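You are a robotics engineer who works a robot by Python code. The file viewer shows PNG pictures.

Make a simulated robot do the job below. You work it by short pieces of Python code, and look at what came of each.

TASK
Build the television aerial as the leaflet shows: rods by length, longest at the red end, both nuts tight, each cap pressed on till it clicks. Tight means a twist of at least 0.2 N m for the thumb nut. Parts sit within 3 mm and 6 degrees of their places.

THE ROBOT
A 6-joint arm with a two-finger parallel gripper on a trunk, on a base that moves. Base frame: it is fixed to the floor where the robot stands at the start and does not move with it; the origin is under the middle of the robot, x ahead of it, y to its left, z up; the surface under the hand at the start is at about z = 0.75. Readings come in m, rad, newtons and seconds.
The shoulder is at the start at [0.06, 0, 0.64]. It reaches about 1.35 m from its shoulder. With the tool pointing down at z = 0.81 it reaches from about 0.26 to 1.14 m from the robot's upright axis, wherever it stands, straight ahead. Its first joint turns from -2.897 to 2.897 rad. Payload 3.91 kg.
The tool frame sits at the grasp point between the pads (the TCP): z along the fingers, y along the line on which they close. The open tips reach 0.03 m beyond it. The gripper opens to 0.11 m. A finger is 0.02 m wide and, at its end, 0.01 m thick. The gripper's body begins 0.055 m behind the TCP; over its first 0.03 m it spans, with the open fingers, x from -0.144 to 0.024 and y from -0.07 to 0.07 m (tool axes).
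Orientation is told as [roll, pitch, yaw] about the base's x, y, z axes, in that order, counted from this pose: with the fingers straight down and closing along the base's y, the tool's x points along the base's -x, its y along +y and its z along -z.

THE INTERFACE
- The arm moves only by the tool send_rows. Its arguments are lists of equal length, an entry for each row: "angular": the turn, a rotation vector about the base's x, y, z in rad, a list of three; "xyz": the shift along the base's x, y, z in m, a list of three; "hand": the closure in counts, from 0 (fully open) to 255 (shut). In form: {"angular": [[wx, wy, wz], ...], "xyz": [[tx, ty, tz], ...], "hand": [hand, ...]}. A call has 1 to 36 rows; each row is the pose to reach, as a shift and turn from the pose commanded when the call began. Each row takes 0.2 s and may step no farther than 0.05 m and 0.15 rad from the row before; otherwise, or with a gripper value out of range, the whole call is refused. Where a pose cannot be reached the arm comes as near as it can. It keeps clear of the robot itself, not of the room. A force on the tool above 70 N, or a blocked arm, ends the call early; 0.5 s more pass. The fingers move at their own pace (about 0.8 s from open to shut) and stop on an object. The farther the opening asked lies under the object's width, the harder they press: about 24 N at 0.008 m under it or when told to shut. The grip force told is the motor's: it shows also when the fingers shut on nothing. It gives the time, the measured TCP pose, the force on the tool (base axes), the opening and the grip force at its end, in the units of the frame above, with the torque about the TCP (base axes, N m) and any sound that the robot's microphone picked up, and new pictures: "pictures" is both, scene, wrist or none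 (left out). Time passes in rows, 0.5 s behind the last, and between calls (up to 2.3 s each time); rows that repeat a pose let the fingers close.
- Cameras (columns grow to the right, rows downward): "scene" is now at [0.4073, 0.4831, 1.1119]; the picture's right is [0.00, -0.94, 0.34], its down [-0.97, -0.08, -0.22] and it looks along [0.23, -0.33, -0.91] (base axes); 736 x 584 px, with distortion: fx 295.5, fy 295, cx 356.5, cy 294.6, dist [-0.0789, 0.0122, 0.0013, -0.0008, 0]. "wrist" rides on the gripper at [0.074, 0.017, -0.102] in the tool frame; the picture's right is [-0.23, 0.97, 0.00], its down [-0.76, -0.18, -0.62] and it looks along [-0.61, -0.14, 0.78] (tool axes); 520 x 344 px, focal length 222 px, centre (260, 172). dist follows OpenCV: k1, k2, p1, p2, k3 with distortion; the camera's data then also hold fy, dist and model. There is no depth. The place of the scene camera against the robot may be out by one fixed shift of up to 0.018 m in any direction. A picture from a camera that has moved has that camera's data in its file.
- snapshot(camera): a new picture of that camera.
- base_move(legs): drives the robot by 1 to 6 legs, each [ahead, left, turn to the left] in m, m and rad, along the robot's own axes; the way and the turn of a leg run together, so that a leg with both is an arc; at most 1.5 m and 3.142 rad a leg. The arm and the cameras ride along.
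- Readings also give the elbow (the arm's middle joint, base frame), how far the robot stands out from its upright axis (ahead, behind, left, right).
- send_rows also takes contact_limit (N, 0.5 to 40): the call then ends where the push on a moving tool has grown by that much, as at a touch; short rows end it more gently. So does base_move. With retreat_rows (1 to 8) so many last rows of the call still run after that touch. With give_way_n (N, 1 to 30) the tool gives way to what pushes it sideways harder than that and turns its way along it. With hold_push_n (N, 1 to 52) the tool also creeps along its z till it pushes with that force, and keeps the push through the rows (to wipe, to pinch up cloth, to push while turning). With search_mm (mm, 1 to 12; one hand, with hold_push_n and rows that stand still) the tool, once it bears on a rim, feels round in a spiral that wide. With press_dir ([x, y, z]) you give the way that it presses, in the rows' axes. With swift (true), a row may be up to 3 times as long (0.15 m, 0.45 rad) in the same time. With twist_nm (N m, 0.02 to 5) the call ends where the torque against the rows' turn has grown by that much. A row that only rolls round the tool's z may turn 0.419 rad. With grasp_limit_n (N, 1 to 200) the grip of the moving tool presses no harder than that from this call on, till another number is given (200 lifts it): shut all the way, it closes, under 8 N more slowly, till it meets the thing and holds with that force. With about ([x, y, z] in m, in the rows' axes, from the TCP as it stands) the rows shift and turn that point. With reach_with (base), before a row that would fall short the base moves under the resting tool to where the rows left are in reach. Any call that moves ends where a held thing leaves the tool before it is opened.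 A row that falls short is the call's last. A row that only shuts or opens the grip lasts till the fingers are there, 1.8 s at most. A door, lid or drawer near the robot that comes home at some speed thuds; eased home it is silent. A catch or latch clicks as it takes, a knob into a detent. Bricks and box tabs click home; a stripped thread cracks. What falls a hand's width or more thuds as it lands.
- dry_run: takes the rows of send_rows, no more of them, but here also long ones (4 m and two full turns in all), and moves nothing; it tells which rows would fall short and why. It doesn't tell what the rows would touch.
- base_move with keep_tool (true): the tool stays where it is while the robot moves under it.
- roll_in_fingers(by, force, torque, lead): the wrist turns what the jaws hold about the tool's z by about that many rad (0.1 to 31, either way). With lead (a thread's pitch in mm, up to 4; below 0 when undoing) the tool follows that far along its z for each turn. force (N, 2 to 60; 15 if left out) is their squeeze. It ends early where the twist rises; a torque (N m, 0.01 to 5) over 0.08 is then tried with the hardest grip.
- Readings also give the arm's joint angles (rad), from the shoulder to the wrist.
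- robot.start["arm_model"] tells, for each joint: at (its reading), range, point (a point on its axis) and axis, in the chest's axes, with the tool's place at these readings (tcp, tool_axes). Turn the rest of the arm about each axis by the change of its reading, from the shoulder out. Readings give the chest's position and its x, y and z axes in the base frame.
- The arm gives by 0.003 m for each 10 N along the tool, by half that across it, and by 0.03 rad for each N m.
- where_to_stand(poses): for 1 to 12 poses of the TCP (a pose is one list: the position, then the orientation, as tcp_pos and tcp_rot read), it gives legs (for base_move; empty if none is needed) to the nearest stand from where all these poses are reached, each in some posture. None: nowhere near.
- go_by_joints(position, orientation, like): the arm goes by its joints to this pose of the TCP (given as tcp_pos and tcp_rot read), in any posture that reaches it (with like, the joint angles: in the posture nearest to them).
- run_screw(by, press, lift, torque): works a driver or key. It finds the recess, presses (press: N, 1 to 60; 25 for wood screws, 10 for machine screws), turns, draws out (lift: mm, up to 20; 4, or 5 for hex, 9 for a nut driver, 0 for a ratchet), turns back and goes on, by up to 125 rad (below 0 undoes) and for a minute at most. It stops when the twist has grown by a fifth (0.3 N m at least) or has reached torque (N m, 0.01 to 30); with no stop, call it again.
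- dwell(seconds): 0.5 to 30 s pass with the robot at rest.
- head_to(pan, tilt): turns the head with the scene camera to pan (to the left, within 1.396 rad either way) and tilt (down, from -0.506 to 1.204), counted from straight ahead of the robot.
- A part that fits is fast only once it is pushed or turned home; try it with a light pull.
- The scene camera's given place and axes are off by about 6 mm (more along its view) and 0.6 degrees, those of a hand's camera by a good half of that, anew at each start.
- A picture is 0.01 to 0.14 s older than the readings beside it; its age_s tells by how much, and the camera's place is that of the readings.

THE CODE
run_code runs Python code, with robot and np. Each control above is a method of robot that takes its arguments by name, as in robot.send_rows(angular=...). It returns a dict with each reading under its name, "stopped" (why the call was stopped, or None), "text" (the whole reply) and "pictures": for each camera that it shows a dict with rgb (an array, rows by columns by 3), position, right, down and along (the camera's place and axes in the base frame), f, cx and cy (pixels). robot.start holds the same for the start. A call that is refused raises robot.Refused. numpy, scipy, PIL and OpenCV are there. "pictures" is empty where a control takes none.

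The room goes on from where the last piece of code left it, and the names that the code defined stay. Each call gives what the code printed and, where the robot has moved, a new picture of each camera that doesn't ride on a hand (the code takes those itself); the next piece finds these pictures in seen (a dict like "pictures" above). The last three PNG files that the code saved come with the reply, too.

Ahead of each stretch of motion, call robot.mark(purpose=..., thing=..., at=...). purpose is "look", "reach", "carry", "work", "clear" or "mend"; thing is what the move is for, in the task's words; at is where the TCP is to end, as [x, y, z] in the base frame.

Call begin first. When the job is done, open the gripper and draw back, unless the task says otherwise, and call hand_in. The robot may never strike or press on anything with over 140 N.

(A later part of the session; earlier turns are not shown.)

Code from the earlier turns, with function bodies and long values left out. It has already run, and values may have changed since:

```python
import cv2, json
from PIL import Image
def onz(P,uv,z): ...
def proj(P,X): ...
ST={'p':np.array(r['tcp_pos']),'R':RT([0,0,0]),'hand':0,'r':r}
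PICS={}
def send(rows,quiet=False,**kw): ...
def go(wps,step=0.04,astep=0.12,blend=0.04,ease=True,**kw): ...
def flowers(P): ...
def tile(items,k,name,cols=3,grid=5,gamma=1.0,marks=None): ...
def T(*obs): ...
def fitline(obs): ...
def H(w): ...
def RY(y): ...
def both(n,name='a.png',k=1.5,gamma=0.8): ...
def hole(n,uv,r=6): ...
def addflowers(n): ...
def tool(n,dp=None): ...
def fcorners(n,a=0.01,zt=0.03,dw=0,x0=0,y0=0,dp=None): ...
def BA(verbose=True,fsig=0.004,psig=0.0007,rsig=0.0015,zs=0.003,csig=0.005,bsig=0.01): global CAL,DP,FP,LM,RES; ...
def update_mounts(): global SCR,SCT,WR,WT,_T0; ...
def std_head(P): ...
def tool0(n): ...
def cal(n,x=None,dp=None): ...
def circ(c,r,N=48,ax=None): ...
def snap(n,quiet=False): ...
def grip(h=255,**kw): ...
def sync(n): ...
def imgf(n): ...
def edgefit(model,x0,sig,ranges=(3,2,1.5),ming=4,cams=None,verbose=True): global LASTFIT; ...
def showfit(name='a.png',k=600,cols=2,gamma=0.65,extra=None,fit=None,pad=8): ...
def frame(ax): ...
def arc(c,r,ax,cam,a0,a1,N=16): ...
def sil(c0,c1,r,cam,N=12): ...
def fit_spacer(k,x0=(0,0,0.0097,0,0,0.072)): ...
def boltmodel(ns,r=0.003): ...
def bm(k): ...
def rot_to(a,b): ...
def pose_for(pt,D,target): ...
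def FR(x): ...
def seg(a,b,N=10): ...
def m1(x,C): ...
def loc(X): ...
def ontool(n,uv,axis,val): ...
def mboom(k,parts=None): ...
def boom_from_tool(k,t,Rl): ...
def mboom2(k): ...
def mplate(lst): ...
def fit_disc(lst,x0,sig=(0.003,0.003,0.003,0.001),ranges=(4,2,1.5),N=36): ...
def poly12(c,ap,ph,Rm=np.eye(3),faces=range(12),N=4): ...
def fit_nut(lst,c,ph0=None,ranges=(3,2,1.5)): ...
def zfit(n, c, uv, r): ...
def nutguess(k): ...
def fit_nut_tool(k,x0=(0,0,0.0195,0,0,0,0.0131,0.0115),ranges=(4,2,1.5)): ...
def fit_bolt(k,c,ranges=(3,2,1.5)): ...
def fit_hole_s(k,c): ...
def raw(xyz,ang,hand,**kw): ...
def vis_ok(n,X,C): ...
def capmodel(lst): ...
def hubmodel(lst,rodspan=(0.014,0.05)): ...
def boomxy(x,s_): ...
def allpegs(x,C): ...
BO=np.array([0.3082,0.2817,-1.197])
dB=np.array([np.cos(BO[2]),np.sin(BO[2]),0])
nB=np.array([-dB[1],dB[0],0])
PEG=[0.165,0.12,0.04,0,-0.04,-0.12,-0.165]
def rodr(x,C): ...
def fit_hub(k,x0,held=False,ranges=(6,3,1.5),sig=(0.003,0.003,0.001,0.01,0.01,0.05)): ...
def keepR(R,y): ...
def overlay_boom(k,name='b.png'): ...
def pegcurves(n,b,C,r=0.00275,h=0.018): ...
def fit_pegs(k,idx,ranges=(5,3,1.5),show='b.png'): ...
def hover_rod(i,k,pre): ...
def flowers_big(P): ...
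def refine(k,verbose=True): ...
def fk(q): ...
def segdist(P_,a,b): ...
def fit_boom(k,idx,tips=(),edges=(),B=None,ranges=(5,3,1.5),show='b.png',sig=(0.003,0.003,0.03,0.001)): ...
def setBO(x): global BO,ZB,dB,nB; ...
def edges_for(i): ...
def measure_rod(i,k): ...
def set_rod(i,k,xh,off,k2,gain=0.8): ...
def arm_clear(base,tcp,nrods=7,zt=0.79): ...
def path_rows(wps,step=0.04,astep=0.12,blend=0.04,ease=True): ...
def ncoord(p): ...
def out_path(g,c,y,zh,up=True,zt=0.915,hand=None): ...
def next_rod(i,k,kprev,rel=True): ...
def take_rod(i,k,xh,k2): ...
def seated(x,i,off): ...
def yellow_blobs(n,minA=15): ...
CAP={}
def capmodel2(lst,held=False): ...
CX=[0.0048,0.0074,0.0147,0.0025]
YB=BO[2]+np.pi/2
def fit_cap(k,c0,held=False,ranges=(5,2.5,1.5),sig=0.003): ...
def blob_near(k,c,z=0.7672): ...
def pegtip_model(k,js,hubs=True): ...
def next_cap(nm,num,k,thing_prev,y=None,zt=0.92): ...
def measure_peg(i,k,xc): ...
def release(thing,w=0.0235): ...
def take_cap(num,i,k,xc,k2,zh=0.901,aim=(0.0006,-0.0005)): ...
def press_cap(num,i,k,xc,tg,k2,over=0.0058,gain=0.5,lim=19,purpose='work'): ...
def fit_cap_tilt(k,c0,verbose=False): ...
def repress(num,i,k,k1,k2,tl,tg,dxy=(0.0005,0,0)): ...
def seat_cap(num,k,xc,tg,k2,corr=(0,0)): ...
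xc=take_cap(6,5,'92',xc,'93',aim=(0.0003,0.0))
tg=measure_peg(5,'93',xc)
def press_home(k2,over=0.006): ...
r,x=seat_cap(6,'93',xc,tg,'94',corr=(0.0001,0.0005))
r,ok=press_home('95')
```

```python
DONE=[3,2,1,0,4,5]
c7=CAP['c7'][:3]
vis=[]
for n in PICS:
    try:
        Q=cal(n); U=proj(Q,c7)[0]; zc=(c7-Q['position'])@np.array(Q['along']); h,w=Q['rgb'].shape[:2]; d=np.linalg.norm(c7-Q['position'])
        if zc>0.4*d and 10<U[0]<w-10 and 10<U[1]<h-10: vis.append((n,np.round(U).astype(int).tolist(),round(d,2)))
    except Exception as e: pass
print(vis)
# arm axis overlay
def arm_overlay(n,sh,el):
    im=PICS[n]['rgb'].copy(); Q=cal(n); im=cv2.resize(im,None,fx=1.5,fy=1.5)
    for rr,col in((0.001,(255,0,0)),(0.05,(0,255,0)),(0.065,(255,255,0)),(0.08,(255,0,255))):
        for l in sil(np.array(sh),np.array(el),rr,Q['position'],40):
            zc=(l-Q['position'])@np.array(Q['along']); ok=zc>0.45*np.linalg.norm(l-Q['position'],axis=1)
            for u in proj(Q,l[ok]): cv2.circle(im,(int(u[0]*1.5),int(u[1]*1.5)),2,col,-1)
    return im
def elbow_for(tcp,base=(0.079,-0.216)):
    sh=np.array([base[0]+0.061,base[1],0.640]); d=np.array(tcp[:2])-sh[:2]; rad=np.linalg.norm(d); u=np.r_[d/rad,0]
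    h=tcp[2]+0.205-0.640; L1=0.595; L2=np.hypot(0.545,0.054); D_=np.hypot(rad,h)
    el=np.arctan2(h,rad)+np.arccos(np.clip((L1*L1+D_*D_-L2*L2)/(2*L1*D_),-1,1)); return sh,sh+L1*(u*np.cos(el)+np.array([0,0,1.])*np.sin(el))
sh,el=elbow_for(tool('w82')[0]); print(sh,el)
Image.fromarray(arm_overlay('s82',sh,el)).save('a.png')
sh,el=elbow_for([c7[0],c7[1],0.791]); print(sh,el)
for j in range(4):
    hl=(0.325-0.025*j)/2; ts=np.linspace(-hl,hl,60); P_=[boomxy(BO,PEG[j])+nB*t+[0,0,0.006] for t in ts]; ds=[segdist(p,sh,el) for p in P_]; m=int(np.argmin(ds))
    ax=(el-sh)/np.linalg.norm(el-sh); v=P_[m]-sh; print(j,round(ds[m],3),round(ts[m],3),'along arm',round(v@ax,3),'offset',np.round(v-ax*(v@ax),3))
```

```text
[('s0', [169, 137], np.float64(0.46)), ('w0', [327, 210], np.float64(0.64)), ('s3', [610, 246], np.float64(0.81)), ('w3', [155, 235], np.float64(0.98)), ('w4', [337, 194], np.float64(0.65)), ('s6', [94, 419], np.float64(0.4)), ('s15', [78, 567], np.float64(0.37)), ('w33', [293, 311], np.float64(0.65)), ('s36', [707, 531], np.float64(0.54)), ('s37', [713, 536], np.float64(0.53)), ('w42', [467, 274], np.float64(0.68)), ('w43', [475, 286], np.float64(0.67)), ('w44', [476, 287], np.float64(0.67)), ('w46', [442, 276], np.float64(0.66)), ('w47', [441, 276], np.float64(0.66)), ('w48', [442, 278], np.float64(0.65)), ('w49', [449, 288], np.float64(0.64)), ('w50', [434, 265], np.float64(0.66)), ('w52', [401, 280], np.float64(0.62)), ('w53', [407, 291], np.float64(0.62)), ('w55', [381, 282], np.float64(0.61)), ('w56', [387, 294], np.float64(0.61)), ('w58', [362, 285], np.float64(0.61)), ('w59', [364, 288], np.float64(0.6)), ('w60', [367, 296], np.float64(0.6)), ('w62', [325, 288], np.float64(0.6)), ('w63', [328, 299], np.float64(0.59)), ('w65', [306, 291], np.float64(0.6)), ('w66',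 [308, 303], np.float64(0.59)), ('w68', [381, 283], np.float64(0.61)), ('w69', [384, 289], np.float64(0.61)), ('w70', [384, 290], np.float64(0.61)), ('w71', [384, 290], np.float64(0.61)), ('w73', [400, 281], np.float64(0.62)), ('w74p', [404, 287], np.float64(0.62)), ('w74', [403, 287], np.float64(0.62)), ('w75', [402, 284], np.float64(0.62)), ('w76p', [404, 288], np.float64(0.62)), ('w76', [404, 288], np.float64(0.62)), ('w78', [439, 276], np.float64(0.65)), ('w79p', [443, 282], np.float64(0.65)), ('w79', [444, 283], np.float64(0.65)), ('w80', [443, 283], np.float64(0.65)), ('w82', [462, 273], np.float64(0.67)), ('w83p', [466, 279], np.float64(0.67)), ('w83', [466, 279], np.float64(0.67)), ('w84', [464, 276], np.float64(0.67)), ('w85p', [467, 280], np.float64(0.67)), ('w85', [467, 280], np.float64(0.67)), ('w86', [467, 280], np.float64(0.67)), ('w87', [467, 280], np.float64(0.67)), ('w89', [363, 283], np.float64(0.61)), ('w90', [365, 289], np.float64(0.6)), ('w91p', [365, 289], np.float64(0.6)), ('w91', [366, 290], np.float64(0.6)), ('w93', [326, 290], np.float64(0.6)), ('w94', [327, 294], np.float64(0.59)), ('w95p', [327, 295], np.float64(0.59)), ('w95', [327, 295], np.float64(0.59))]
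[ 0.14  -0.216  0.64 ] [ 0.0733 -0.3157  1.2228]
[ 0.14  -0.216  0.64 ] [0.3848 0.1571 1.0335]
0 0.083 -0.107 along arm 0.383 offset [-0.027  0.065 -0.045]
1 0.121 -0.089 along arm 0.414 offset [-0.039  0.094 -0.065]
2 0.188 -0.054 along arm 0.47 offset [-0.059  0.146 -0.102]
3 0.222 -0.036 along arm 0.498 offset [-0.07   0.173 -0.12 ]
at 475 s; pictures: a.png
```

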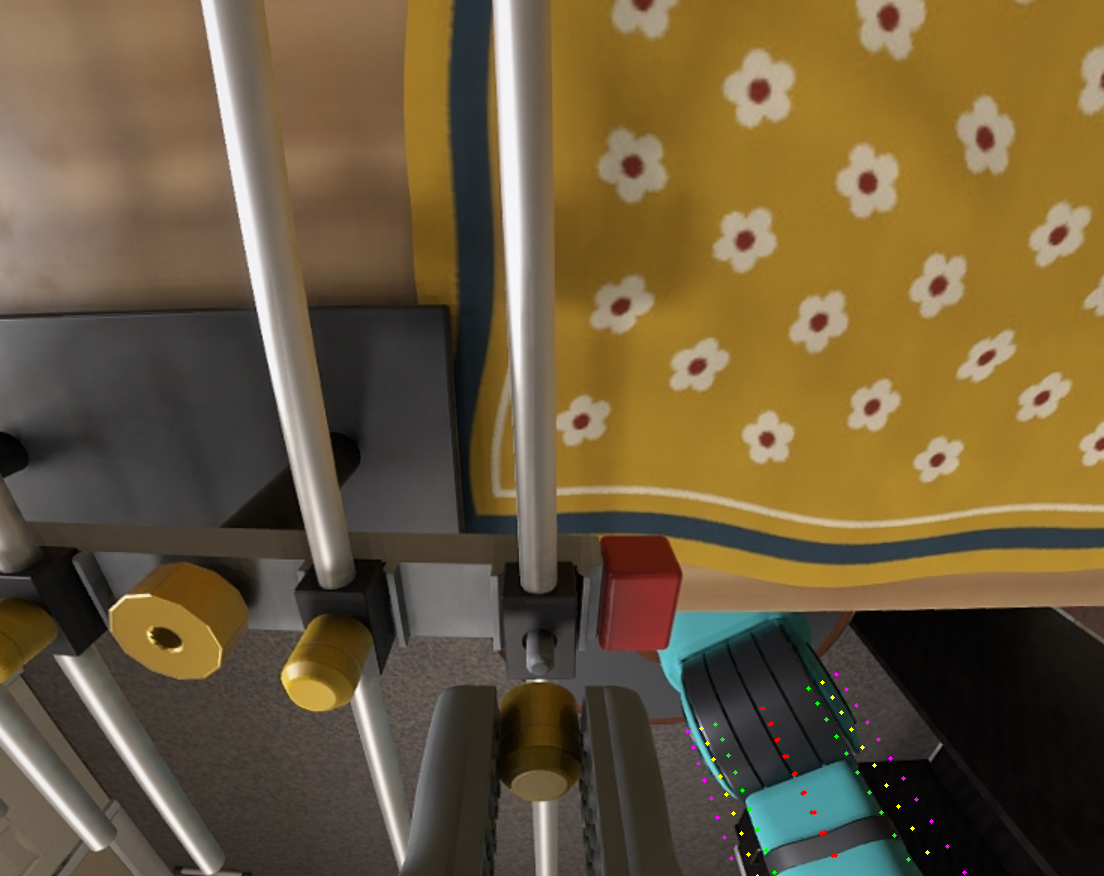

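```python
c=[]
for n in PICS:
    try:
        k=n[1:]; kk=int(k.rstrip('p')); p,_=tool('w'+k) if 'w'+k in PICS else (None,None)
        if p is None: continue
        for base in ([(0,0)] if kk<44 else ([(0,0),(0.079,-0.216)] if kk<50 else [(0.079,-0.216)])):
            sh,el=elbow_for(p,base); Q=cal(n); best=None
            for s_ in np.arange(0.1,0.6,0.05):
                X=sh+(el-sh)/0.595*s_; U=proj(Q,X)[0]; zc=(X-Q['position'])@np.array(Q['along']); h,w=Q['rgb'].shape[:2]; d=np.linalg.norm(X-Q['position'])
                if zc>0.45*d and 0<U[0]<w and 0<U[1]<h: best=(round(s_,2),np.round(U).astype(int).tolist())
            if best and best[0]>=0.25: c.append((n,base,best))
    except Exception as e: pass
print(c)
for bx,by in [(0.079,-0.216),(0.079,-0.26),(0.079,-0.30),(0.11,-0.216),(0.14,-0.216),(0.11,-0.26),(0.14,-0.26)]:
    print(bx,by,np.round(arm_clear((bx,by),c7[:2]),3))
Image.fromarray(np.vstack([np.hstack([PICS['s0']['rgb'],PICS['s3']['rgb']]),np.hstack([PICS['s6']['rgb'],PICS['s15']['rgb']])])).save('a.png')
```

```text
[('w9', (0, 0), (np.float64(0.3), [73, 340])), ('w10', (0, 0), (np.float64(0.3), [73, 343])), ('w19', (0, 0), (np.float64(0.25), [6, 313])), ('w20', (0, 0), (np.float64(0.25), [20, 319]))]
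0.079 -0.216 [0.082 0.993]
0.079 -0.26 [0.08 1.03]
0.079 -0.3 [0.055 1.064]
0.11 -0.216 [0.097 0.977]
0.14 -0.216 [0.111 0.961]
0.11 -0.26 [0.098 1.014]
0.14 -0.26 [0.115 0.999]
at 475 s; pictures: a.png
```

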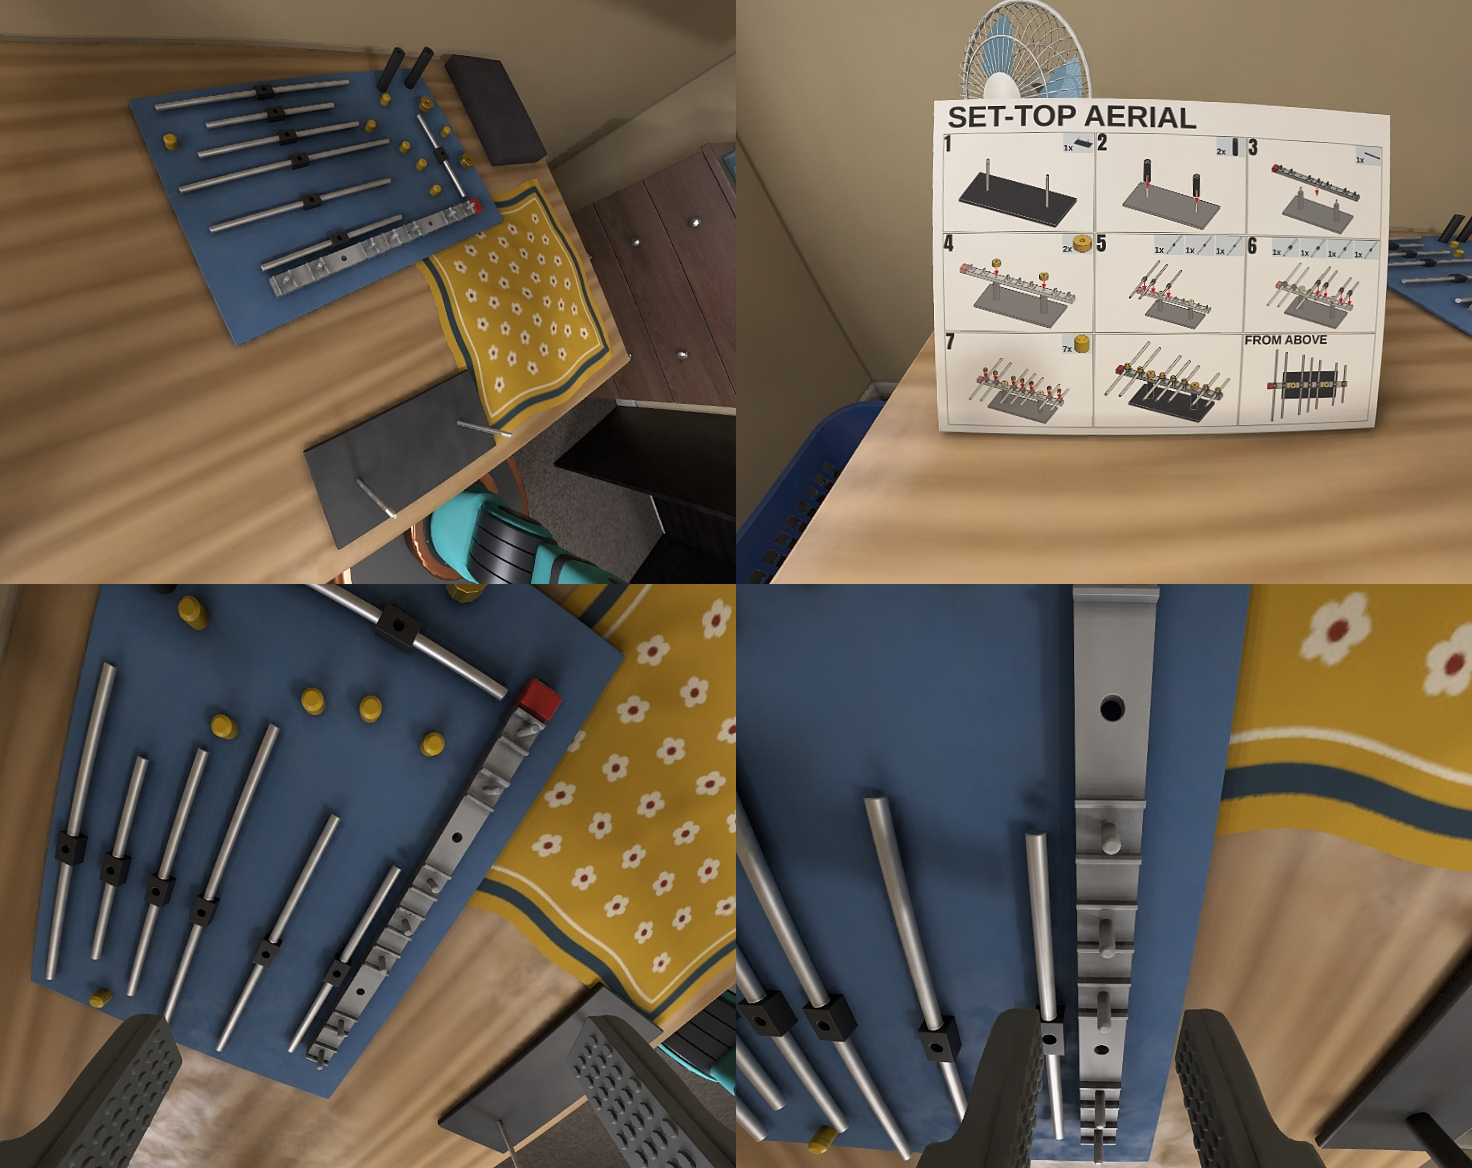

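```python
ims=[]
for n in ['w9','w20']:
    sh,el=elbow_for(tool(n)[0],(0,0)); ims.append(cv2.resize(arm_overlay(n,sh,el),None,fx=1.3,fy=1.3))
Image.fromarray(np.vstack(ims)).save('a.png')
sh,el=elbow_for(tool('w0')[0],(0,0)); Image.fromarray(arm_overlay('s0',sh,el)).save('b.png')
print(robot.start['text'])
```

```text
time_s: 0.0
tcp_pos: [0.2715, 0.5181, 1.0792]
tcp_rot: [0.001, 0.002, 0.001]
contact_force: [-0.3, 0.1, 0.0]
torque: [0.01, 0.01, 0.0]
gripper_width: 0.1099
grip_force: 0.1
joint angles: [-1.187, -0.059, 0.0, 1.618, 0.0, 1.581, 1.187]
elbow: [0.0642, 0.0093, 1.232]
robot x, y, heading: [0.0, 0.003, -0.001]
stands out: [0.417, 0.305, 0.589, 0.305]
chest position: [0.0608, 0.0015, 0.6395]
chest axes: [[1.0, 0.0, -0.0016], [0.0, 1.0, -0.0017], [0.0016, 0.0017, 1.0]]
head pan, tilt: [-0.347, -0.239]
at 475 s; pictures: a.png, b.png
```

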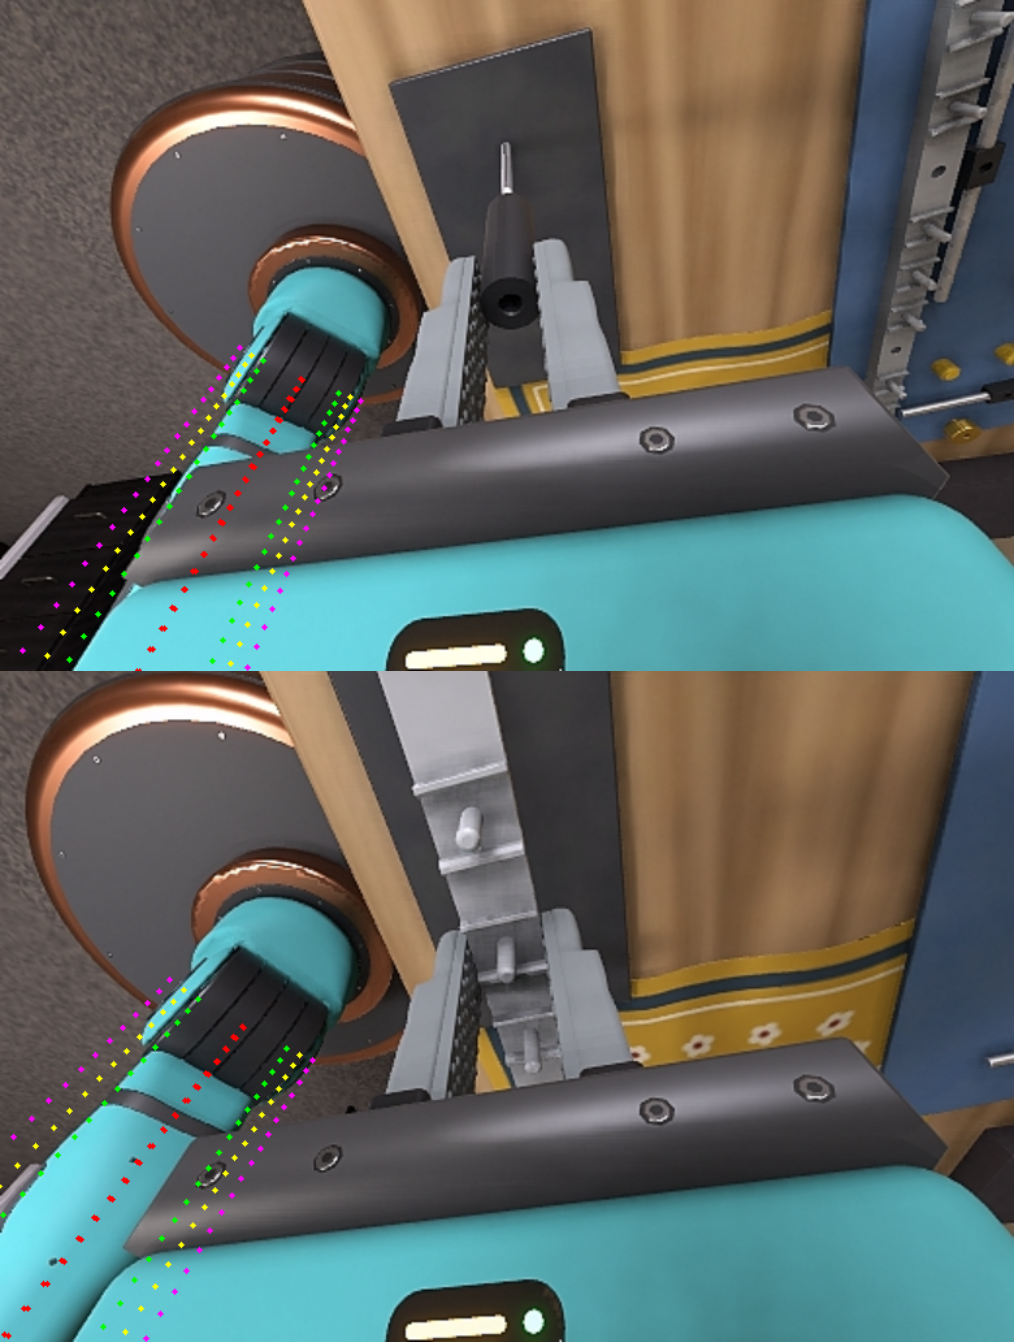

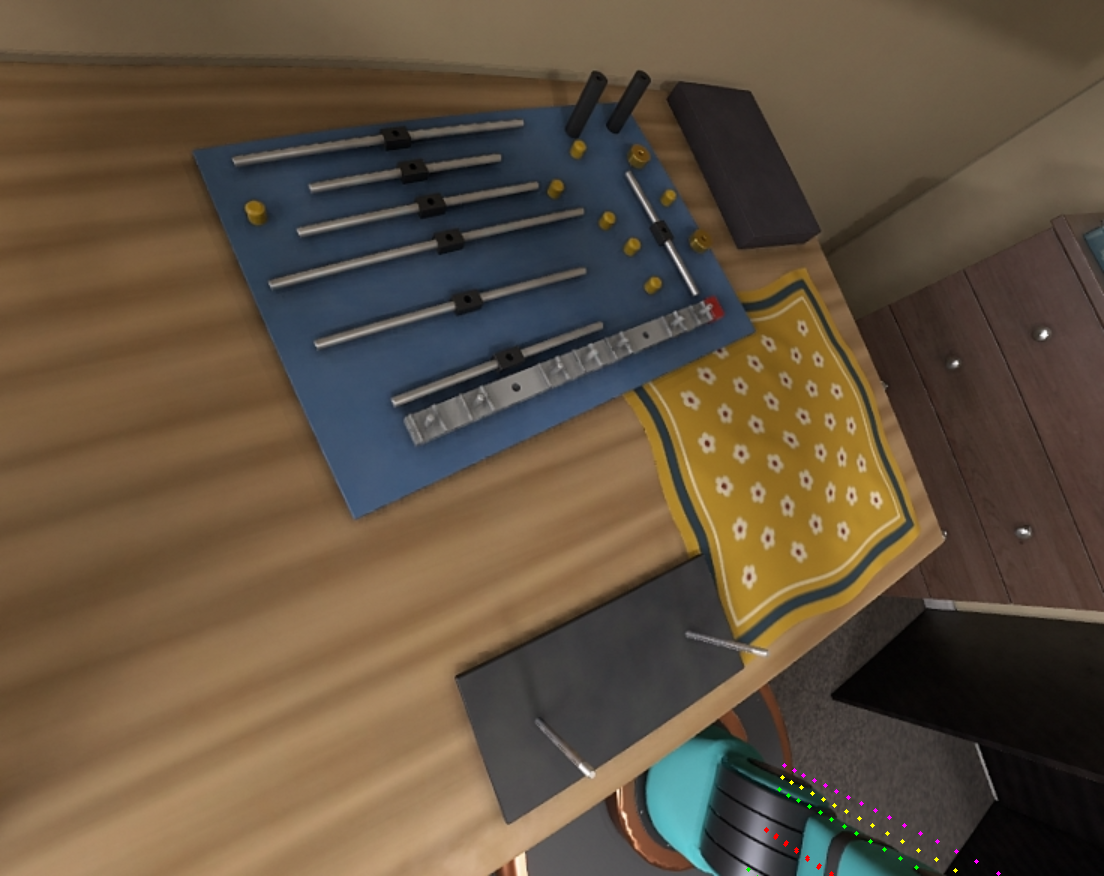

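```python
print(elbow_for([0.8615,0.3152,0.8164])[1],'vs read [0.4244,-0.0068,1.119]')
g=ST['p'].copy(); rows=path_rows(out_path(g,CAP['c7'],YB,0.815,up=True,zt=0.92),step=0.045,astep=0.135,blend=0.025)
cl=[arm_clear((0.079,-0.216),r_[0][:2],zt=r_[0][2])[0] for r_ in rows]; print(np.round(cl,3))
assert min(cl)>0.08
xc=next_cap('c7',7,'96','cap 6 of 7')
r=ST['r']; print(r['elbow'],r['chest position'],elbow_for(r['tcp_pos'])[1])
sh=np.array(r['chest position']); el=np.array(r['elbow'])
print(min(segdist(boomxy(BO,PEG[0])+nB*t+[0,0,0.006],sh,el) for t in np.linspace(-0.1625,0.1625,60)))
```

```text
[ 0.4271 -0.0046  1.1163] vs read [0.4244,-0.0068,1.119]
[0.261 0.253 0.239 0.224 0.207 0.19  0.172 0.153 0.134 0.116 0.1   0.088 0.085 0.083 0.083]
t 476.3 stop None p [0.2658, 0.394, 0.8862] rot [0.0, 0.0, 0.388] F [0.3, 0.1, -0.2] T [-0.04, -0.01, -0.01] w 0.0229 g 0.0
   > mean force: [-0.22, 0.04, -0.05]
   > joints allow a turn about the tool's z of: [1.92, -3.84]
t 479.9 stop None p [0.6843, 0.6135, 0.8147] rot [0.0, 0.0, 0.388] F [0.2, 0.4, 0.7] T [0.02, -0.02, 0.03] w 0.0229 g 0.0
   > joints allow a turn about the tool's z of: [2.269, -3.491]
true tcp [0.6845 0.6141 0.8138] [-0.0019 -0.0004  0.3879]  cmd-true mm [-0.1 -0.1  1.2] mrad [ 1.7  1.1 -4.1]
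blobs [[0.6856 0.6145 0.7672]
 [0.6834 0.6128 0.7672]]
fit [0.6843 0.6133 0.7734 0.0046 0.0074 0.0146 0.0022] sd*1e3 [0.04 0.03 0.05 0.03 0.03 0.07 0.08] n 121 med px 0.18
cap in tool [ 0.6 -0.5 40.4] moved [-0.2 -0.7]
[0.3802, 0.1506, 1.0429] [0.1426, -0.2134, 0.6388] [0.384  0.1558 1.0353]
0.08786560767213052
at 480 s; pictures: scene, a.png
```

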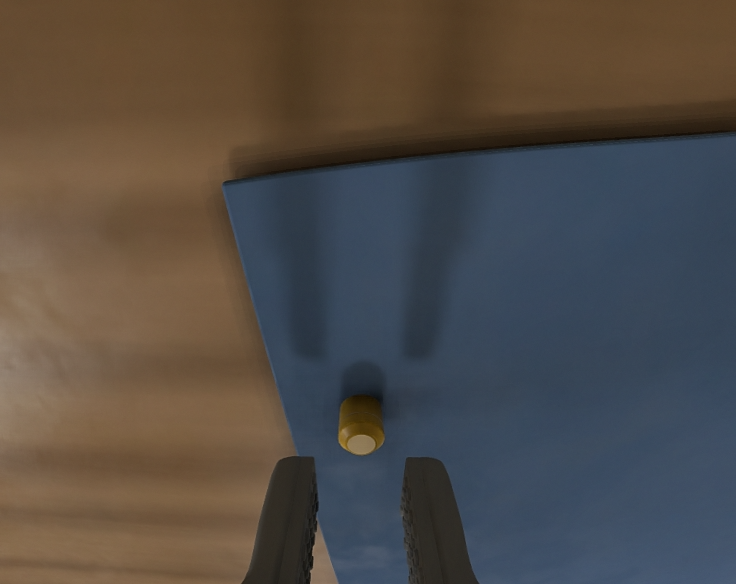

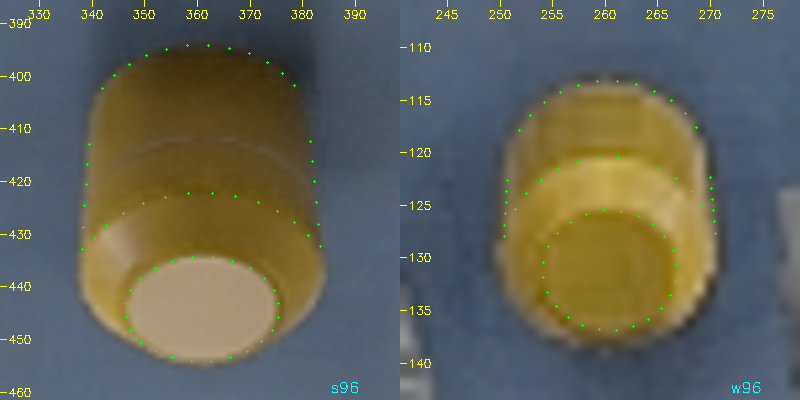

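```python
xc=take_cap(7,6,'96',xc,'97',aim=(0.0004,0.0))
tg=measure_peg(6,'97',xc)
```

```text
t 481.9 stop None p [0.6834, 0.612, 0.7914] rot [-0.003, -0.007, 0.388] F [0.8, -0.9, 1.7] T [-0.03, 0.01, -0.03] w 0.0141 g 24.0
   > mean force: [0.18, 0.23, 0.71]
   > joints allow a turn about the tool's z of: [2.269, -3.491]
t 485.6 stop None p [0.2472, 0.4338, 0.9033] rot [0.005, -0.005, 0.379] F [0.4, 0.6, 0.0] T [0.0, 0.05, -0.02] w 0.0141 g 24.0
   > joints allow a turn about the tool's z of: [1.92, -4.014]
true tcp [0.2475 0.4349 0.9032] [ 0.0052 -0.0038  0.3782]  cmd-true mm [-0.5  0.  -2.2] mrad [-6.2  1.6  5.6]
fit [0.2476 0.4353 0.8858 0.0048 0.0073 0.0147 0.0026] sd*1e3 [0.06 0.05 0.04 0.03 0.11 0.12 0.09] n 96 med px 0.28
cap in tool [-0.1  0.3 17.4]
fit [ 0.308   0.2811 -1.1986  0.8428] sd*1e3 [0.28 0.12 2.04 0.05] n 58 med px 0.29
peg shift along/across/z [ 0.9  0.8 -0.2] cap-peg along/across/z [-0.6 -0.2 43. ]
at 486 s; pictures: scene, b.png
```

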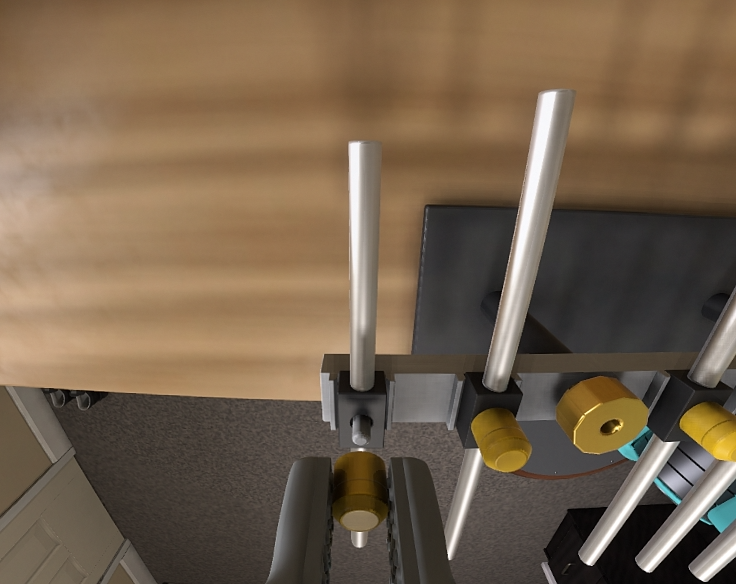

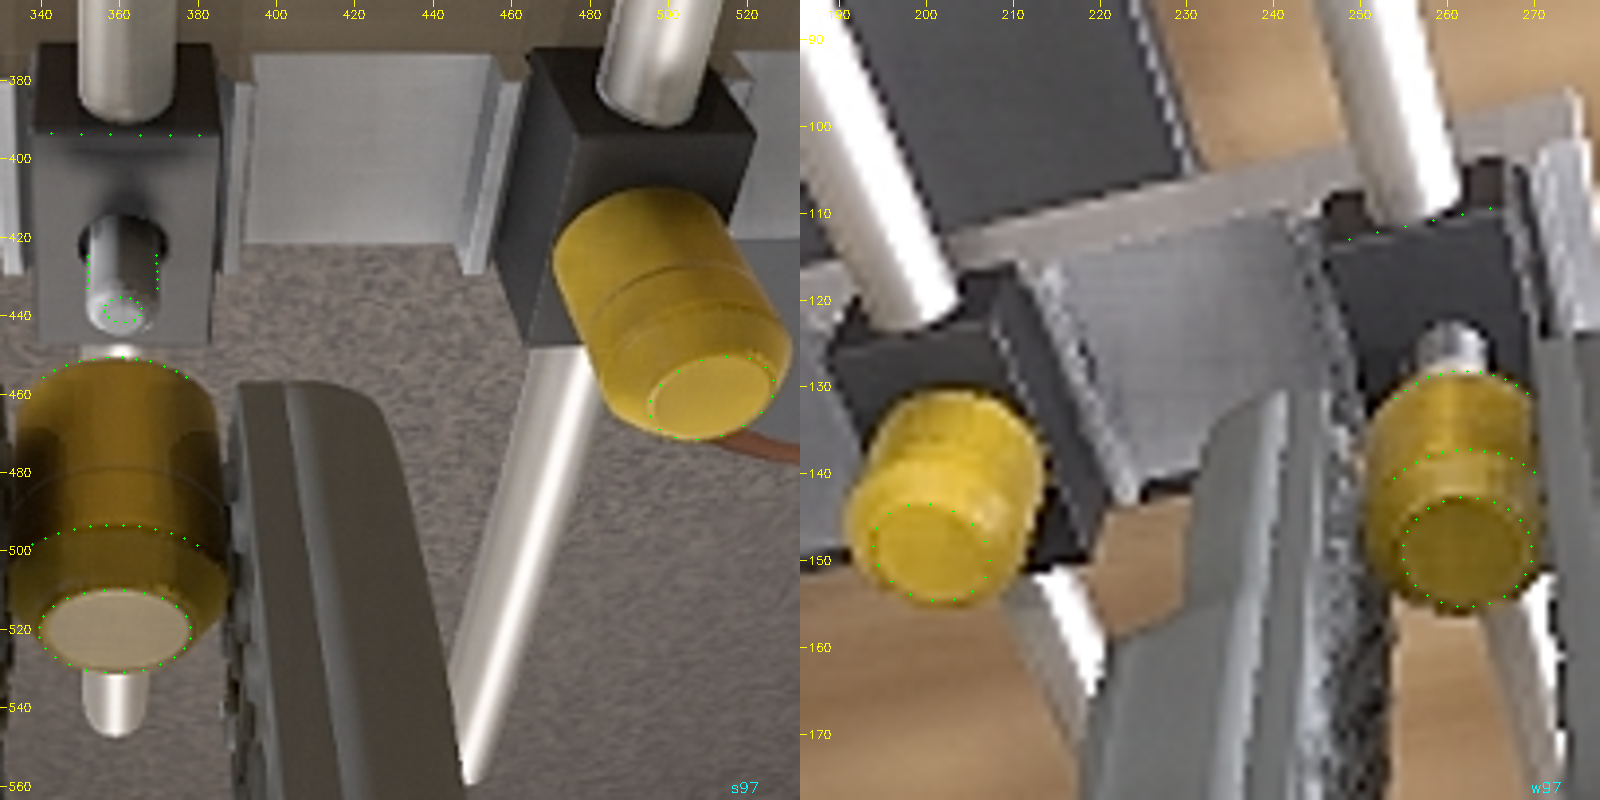

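```python
r,x=seat_cap(7,'97',xc,tg,'98',corr=(0.0005,0.0003))
assert (x-tg)[2]<0.0295 and np.hypot(*r['contact_force'][:2])<2.5
r,ok=press_home('99')
```

```text
t 487.3 stop None p [0.2476, 0.4344, 0.8887] rot [0.005, -0.005, 0.379] F [0.0, -1.4, 2.4] T [-0.01, 0.0, 0.03] w 0.0141 g 23.6
   > joints allow a turn about the tool's z of: [1.92, -4.014]
true tcp [0.2474 0.4352 0.8881] [ 0.0041 -0.003   0.3783]  cmd-true mm [ 0.6 -0.7 -0.9] mrad [ 1.3 -0.4 -0.1]
fit [0.2474 0.4356 0.8707 0.0047 0.0073 0.0147 0.0025] sd*1e3 [0.06 0.04 0.04 0.03 0.1  0.11 0.09] n 98 med px 0.27
cap in tool [-0.1  0.3 17.4] cap-peg along/across/z [-1.  -0.2 27.9]
t 488.6 stop None p [0.248, 0.4342, 0.8869] rot [0.004, -0.005, 0.379] F [0.0, -2.6, 13.5] T [-0.12, -0.02, -0.02] w 0.0141 g 23.8
   > joints allow a turn about the tool's z of: [1.92, -4.014]
   > heard: snap
true tcp [0.247  0.4352 0.8873] [ 0.0038 -0.0042  0.3778]  cmd-true mm [ 1.  -0.7 -6.1] mrad [1.1 0.8 0.4]
t 489.7 stop None p [0.248, 0.4342, 0.887] rot [0.0, -0.002, 0.379] F [-0.1, -3.2, -1.8] T [-0.09, -0.02, 0.01] w 0.0141 g 24.0
   > joints allow a turn about the tool's z of: [1.92, -4.014]
t 490.4 stop None p [0.248, 0.4342, 0.887] rot [0.0, -0.002, 0.379] F [0.0, -2.1, -4.0] T [-0.07, 0.0, -0.03] w 0.0141 g 23.9
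   > joints allow a turn about the tool's z of: [1.92, -4.014]
true tcp [0.2473 0.4348 0.8868] [ 0.002  -0.002   0.3779]  cmd-true mm [ 0.7 -0.3  2.4] mrad [ 3.7 -0.5  0.3]
at 490 s; pictures: scene, a.png
```

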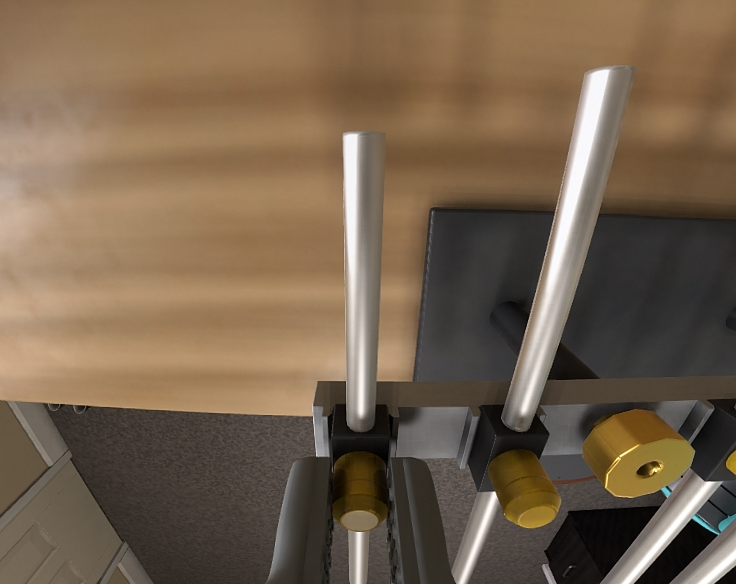

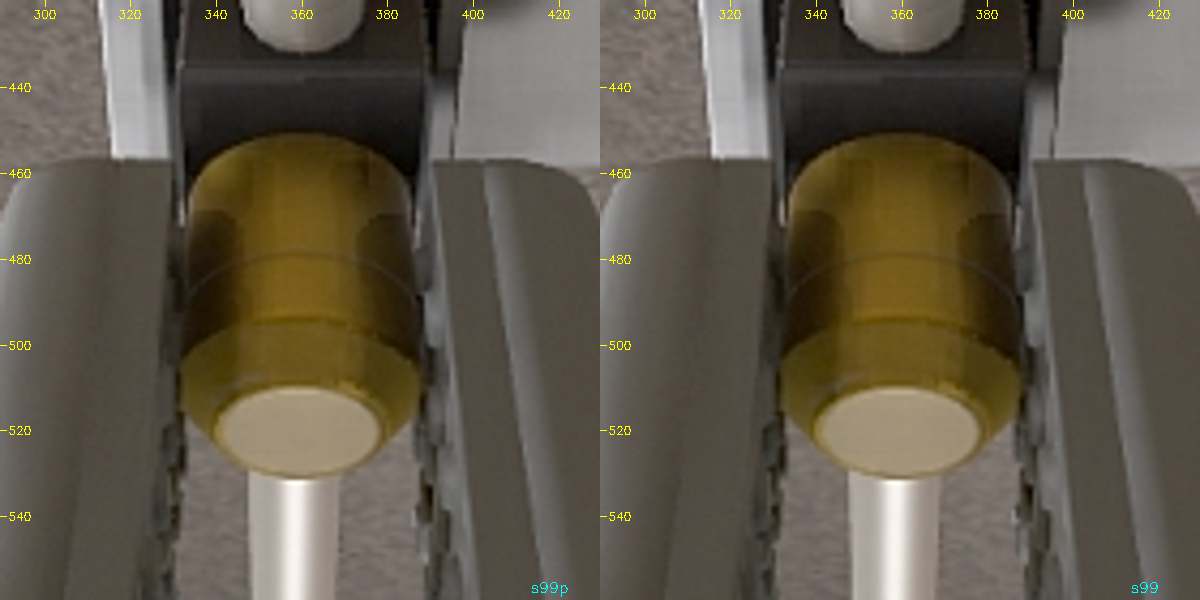

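```python
DONE=list(range(7))
g=release('cap 7 of 7')
e=boomxy(BO,-0.03); e[2]=1.05
robot.mark(purpose='clear',thing='television aerial',at=[float(v) for v in e])
r=go([([g[0],g[1],0.94],RY(YB),H(0.0235)),(e,RY(YB),0)],step=0.04,blend=0.025)
snap('100')
both('100',k=1.7)
```

```text
t 491.4 stop None p [0.2482, 0.4345, 0.8867] rot [0.004, -0.002, 0.379] F [-0.3, -0.3, 0.0] T [0.01, 0.01, 0.0] w 0.023 g 0.1
   > mean force: [-0.02, 0.52, 0.24]
   > joints allow a turn about the tool's z of: [1.92, -4.014]
t 493.4 stop None p [0.2974, 0.3111, 1.0495] rot [0.002, 0.001, 0.389] F [0.4, -0.8, 0.7] T [-0.02, -0.01, 0.01] w 0.1081 g 0.0
   > joints allow a turn about the tool's z of: [2.094, -3.84]
true tcp [0.2973 0.3113 1.0499] [0.002  0.0023 0.3872]  cmd-true mm [ 0.2 -1.2  0.1] mrad [-1.  -2.9 -3.4]
at 493 s; pictures: scene, a.png
```

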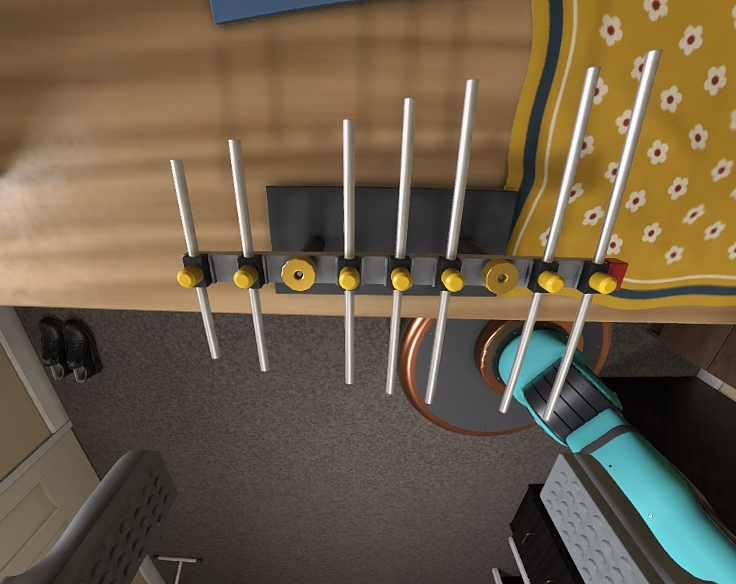

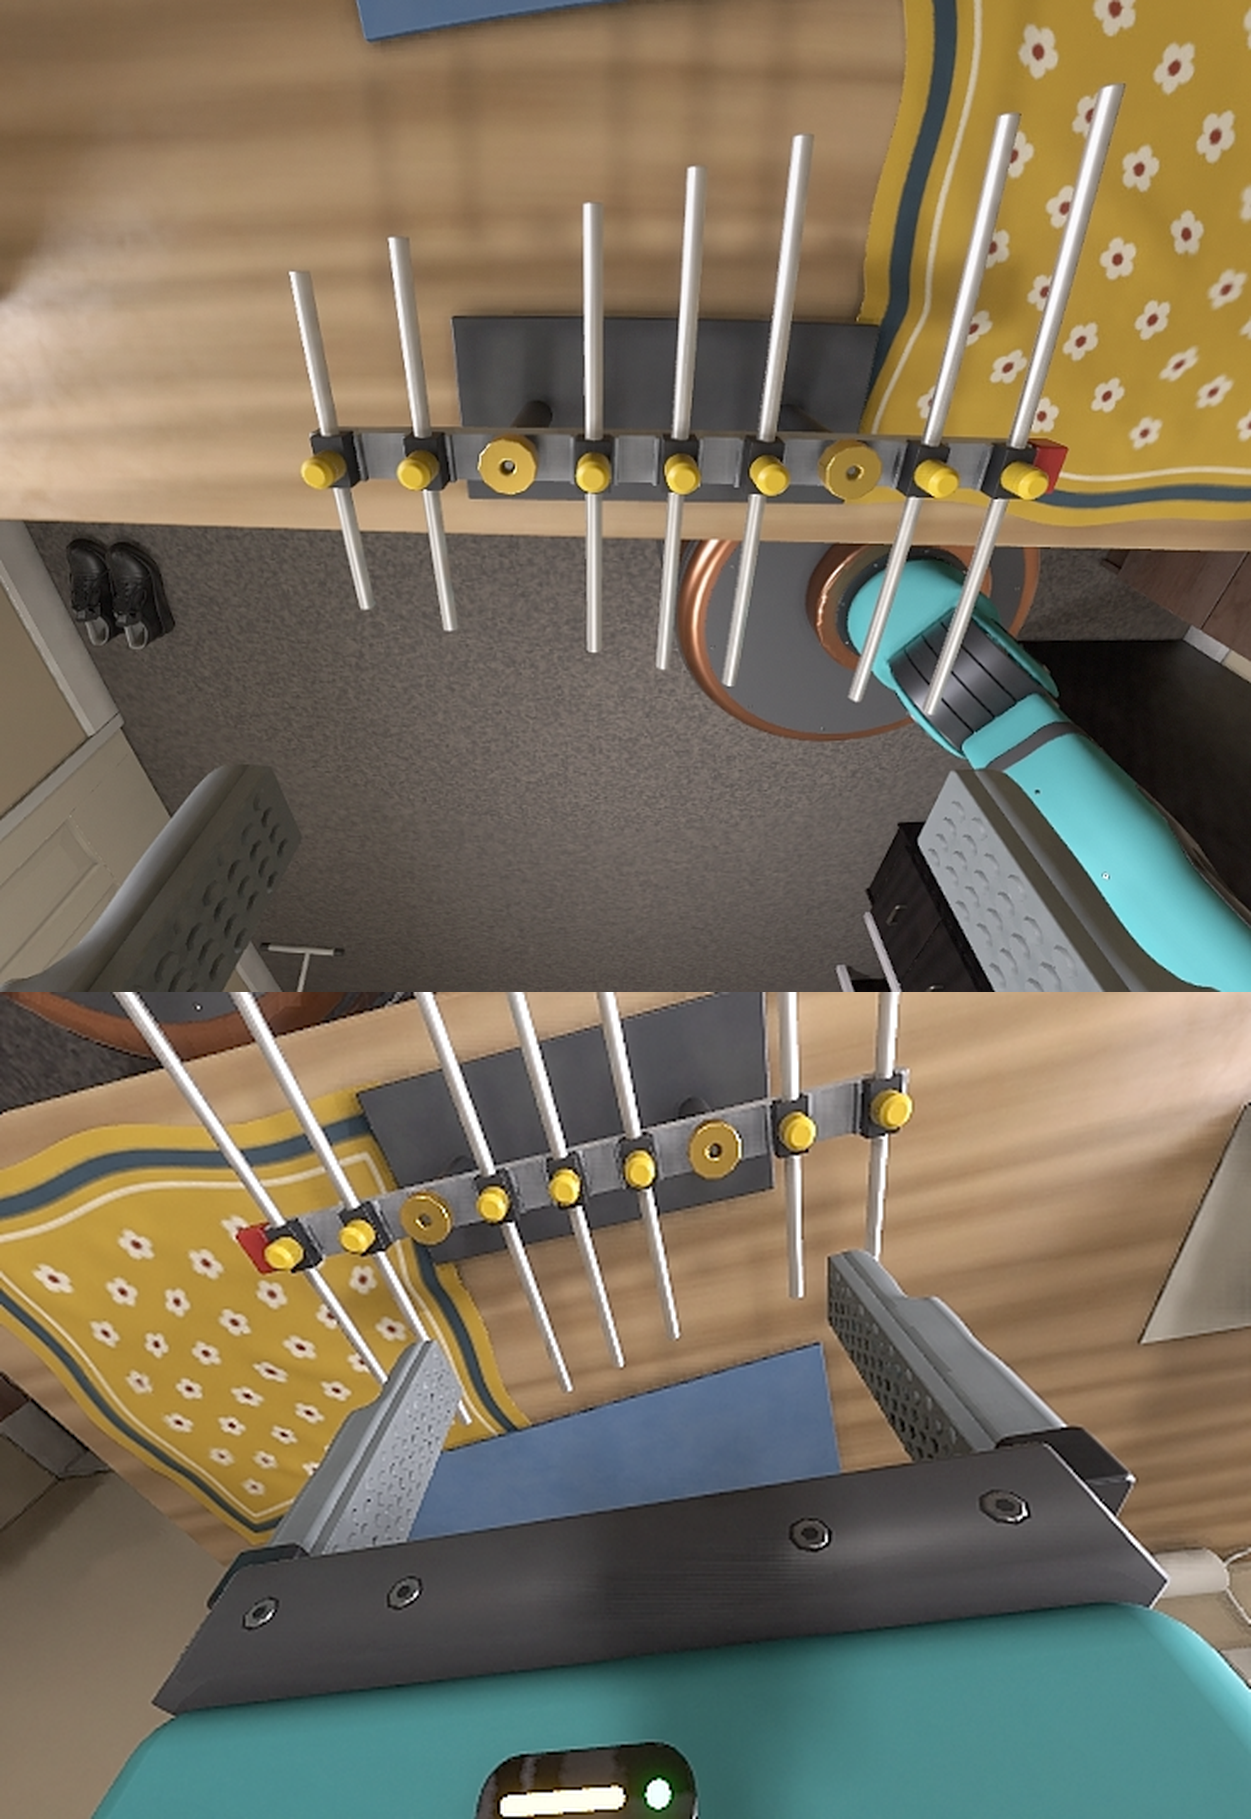

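```python
ends={6:((176.5,160),(214.5,358)),5:((234.5,140),(264.5,370.5)),4:((348.5,119.5),(349,383.5)),3:((409.5,98),(389.5,393)),2:((472.5,80),(429,403)),1:((594,67.5),(503,412)),0:((654.5,50.5),(547.5,420))}
Q=cal('s100')
for j in range(7):
    A,B_=onz(Q,np.array(ends[j],float),0.851); v=A-B_; mid=(A+B_)/2-boomxy(BO,PEG[j])
    x=edgefit(capmodel2(['s100','w100']),np.r_[boomxy(BO,PEG[j])+[0,0,0.027],CX],[0.002,0.002,0.002,0.0001,0.0001,0.0002,0.0002],ranges=(2.5,1.5,1.2),verbose=False); o=x[:3]-boomxy(BO,PEG[j])
    print(j,'len',round(np.linalg.norm(v)*1000),'angle deg',round(np.degrees(np.arctan2(v@dB,v@nB)),1),'mid along/across',np.round([mid@dB*1000,mid@nB*1000],1),'cap along/across/top',np.round([o@dB*1000,o@nB*1000,o[2]*1000],1))
# nuts: rectified top views early and late
def rect(n,c,half=0.02,N=360):
    u=np.linspace(-half,half,N); A,B_=np.meshgrid(u,u); X=c+A[...,None]*dB-B_[...,None]*nB
    U=proj(cal(n),X.reshape(-1,3)).reshape(N,N,2).astype(np.float32); im=cv2.remap(PICS[n]['rgb'],U[...,0],U[...,1],cv2.INTER_CUBIC); cv2.putText(im,n,(5,20),0,0.6,(0,255,255),1); return im
rowsI=[]
for s_,ns in((0.08,['s43','s46','s49','s52','s78','s87']),(-0.08,['s55','s58','s62','s65','s93','s97'])):
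    c=boomxy(BO,s_); c[2]=0.859; rowsI.append(np.hstack([rect(n,c,N=260) for n in ns]))
Image.fromarray(np.vstack(rowsI)).save('a.png')
tile([('s3',578,378,60),('s3',435,378,70)],700,'b.png',cols=2)
```

```text
0 len 324 angle deg -2.2 mid along/across [ 3.2 -2.7] cap along/across/top [ 1.4 -1.  28.1]
1 len 298 angle deg 0.3 mid along/across [ 1.9 -2.2] cap along/across/top [ 1.3 -0.8 27.8]
2 len 272 angle deg 0.0 mid along/across [ 1.5 -1.6] cap along/across/top [ 1.3 -0.5 28.3]
3 len 247 angle deg 0.0 mid along/across [ 1.  -1.1] cap along/across/top [ 1.4 -0.4 28.5]
4 len 222 angle deg -0.1 mid along/across [ 1.2 -2.1] cap along/across/top [ 1.3 -0.4 29. ]
5 len 196 angle deg 0.3 mid along/across [ 1.8 -1.1] cap along/across/top [ 1.7  0.  28.4]
6 len 171 angle deg 0.9 mid along/across [ 1.6 -0.5] cap along/across/top [ 1.6 -0.1 27.5]
at 493 s; pictures: a.png, b.png
```

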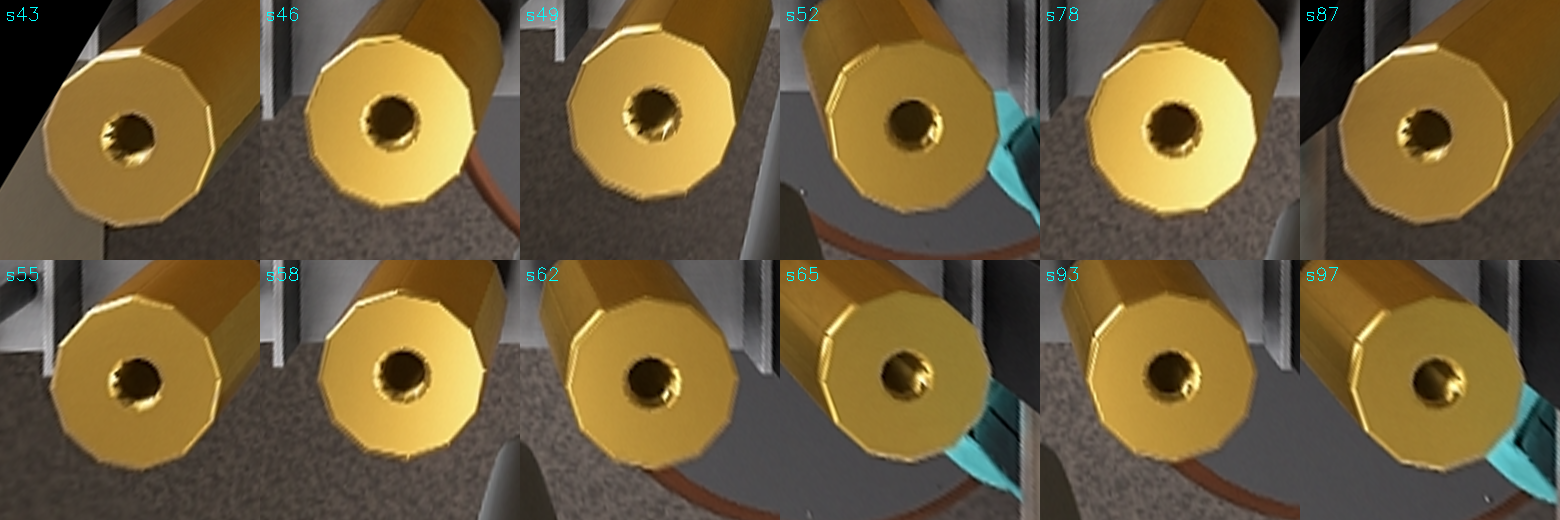

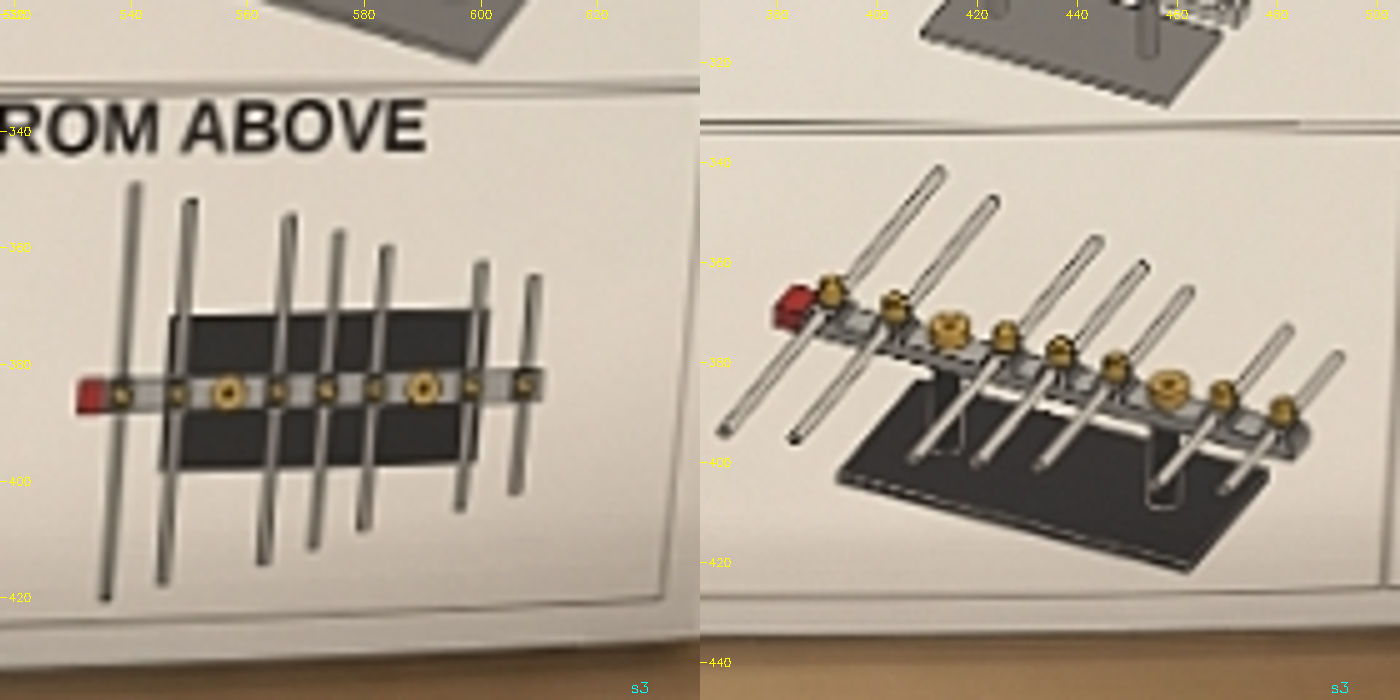

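Request:
hand_in()

```text
Handed in.
```

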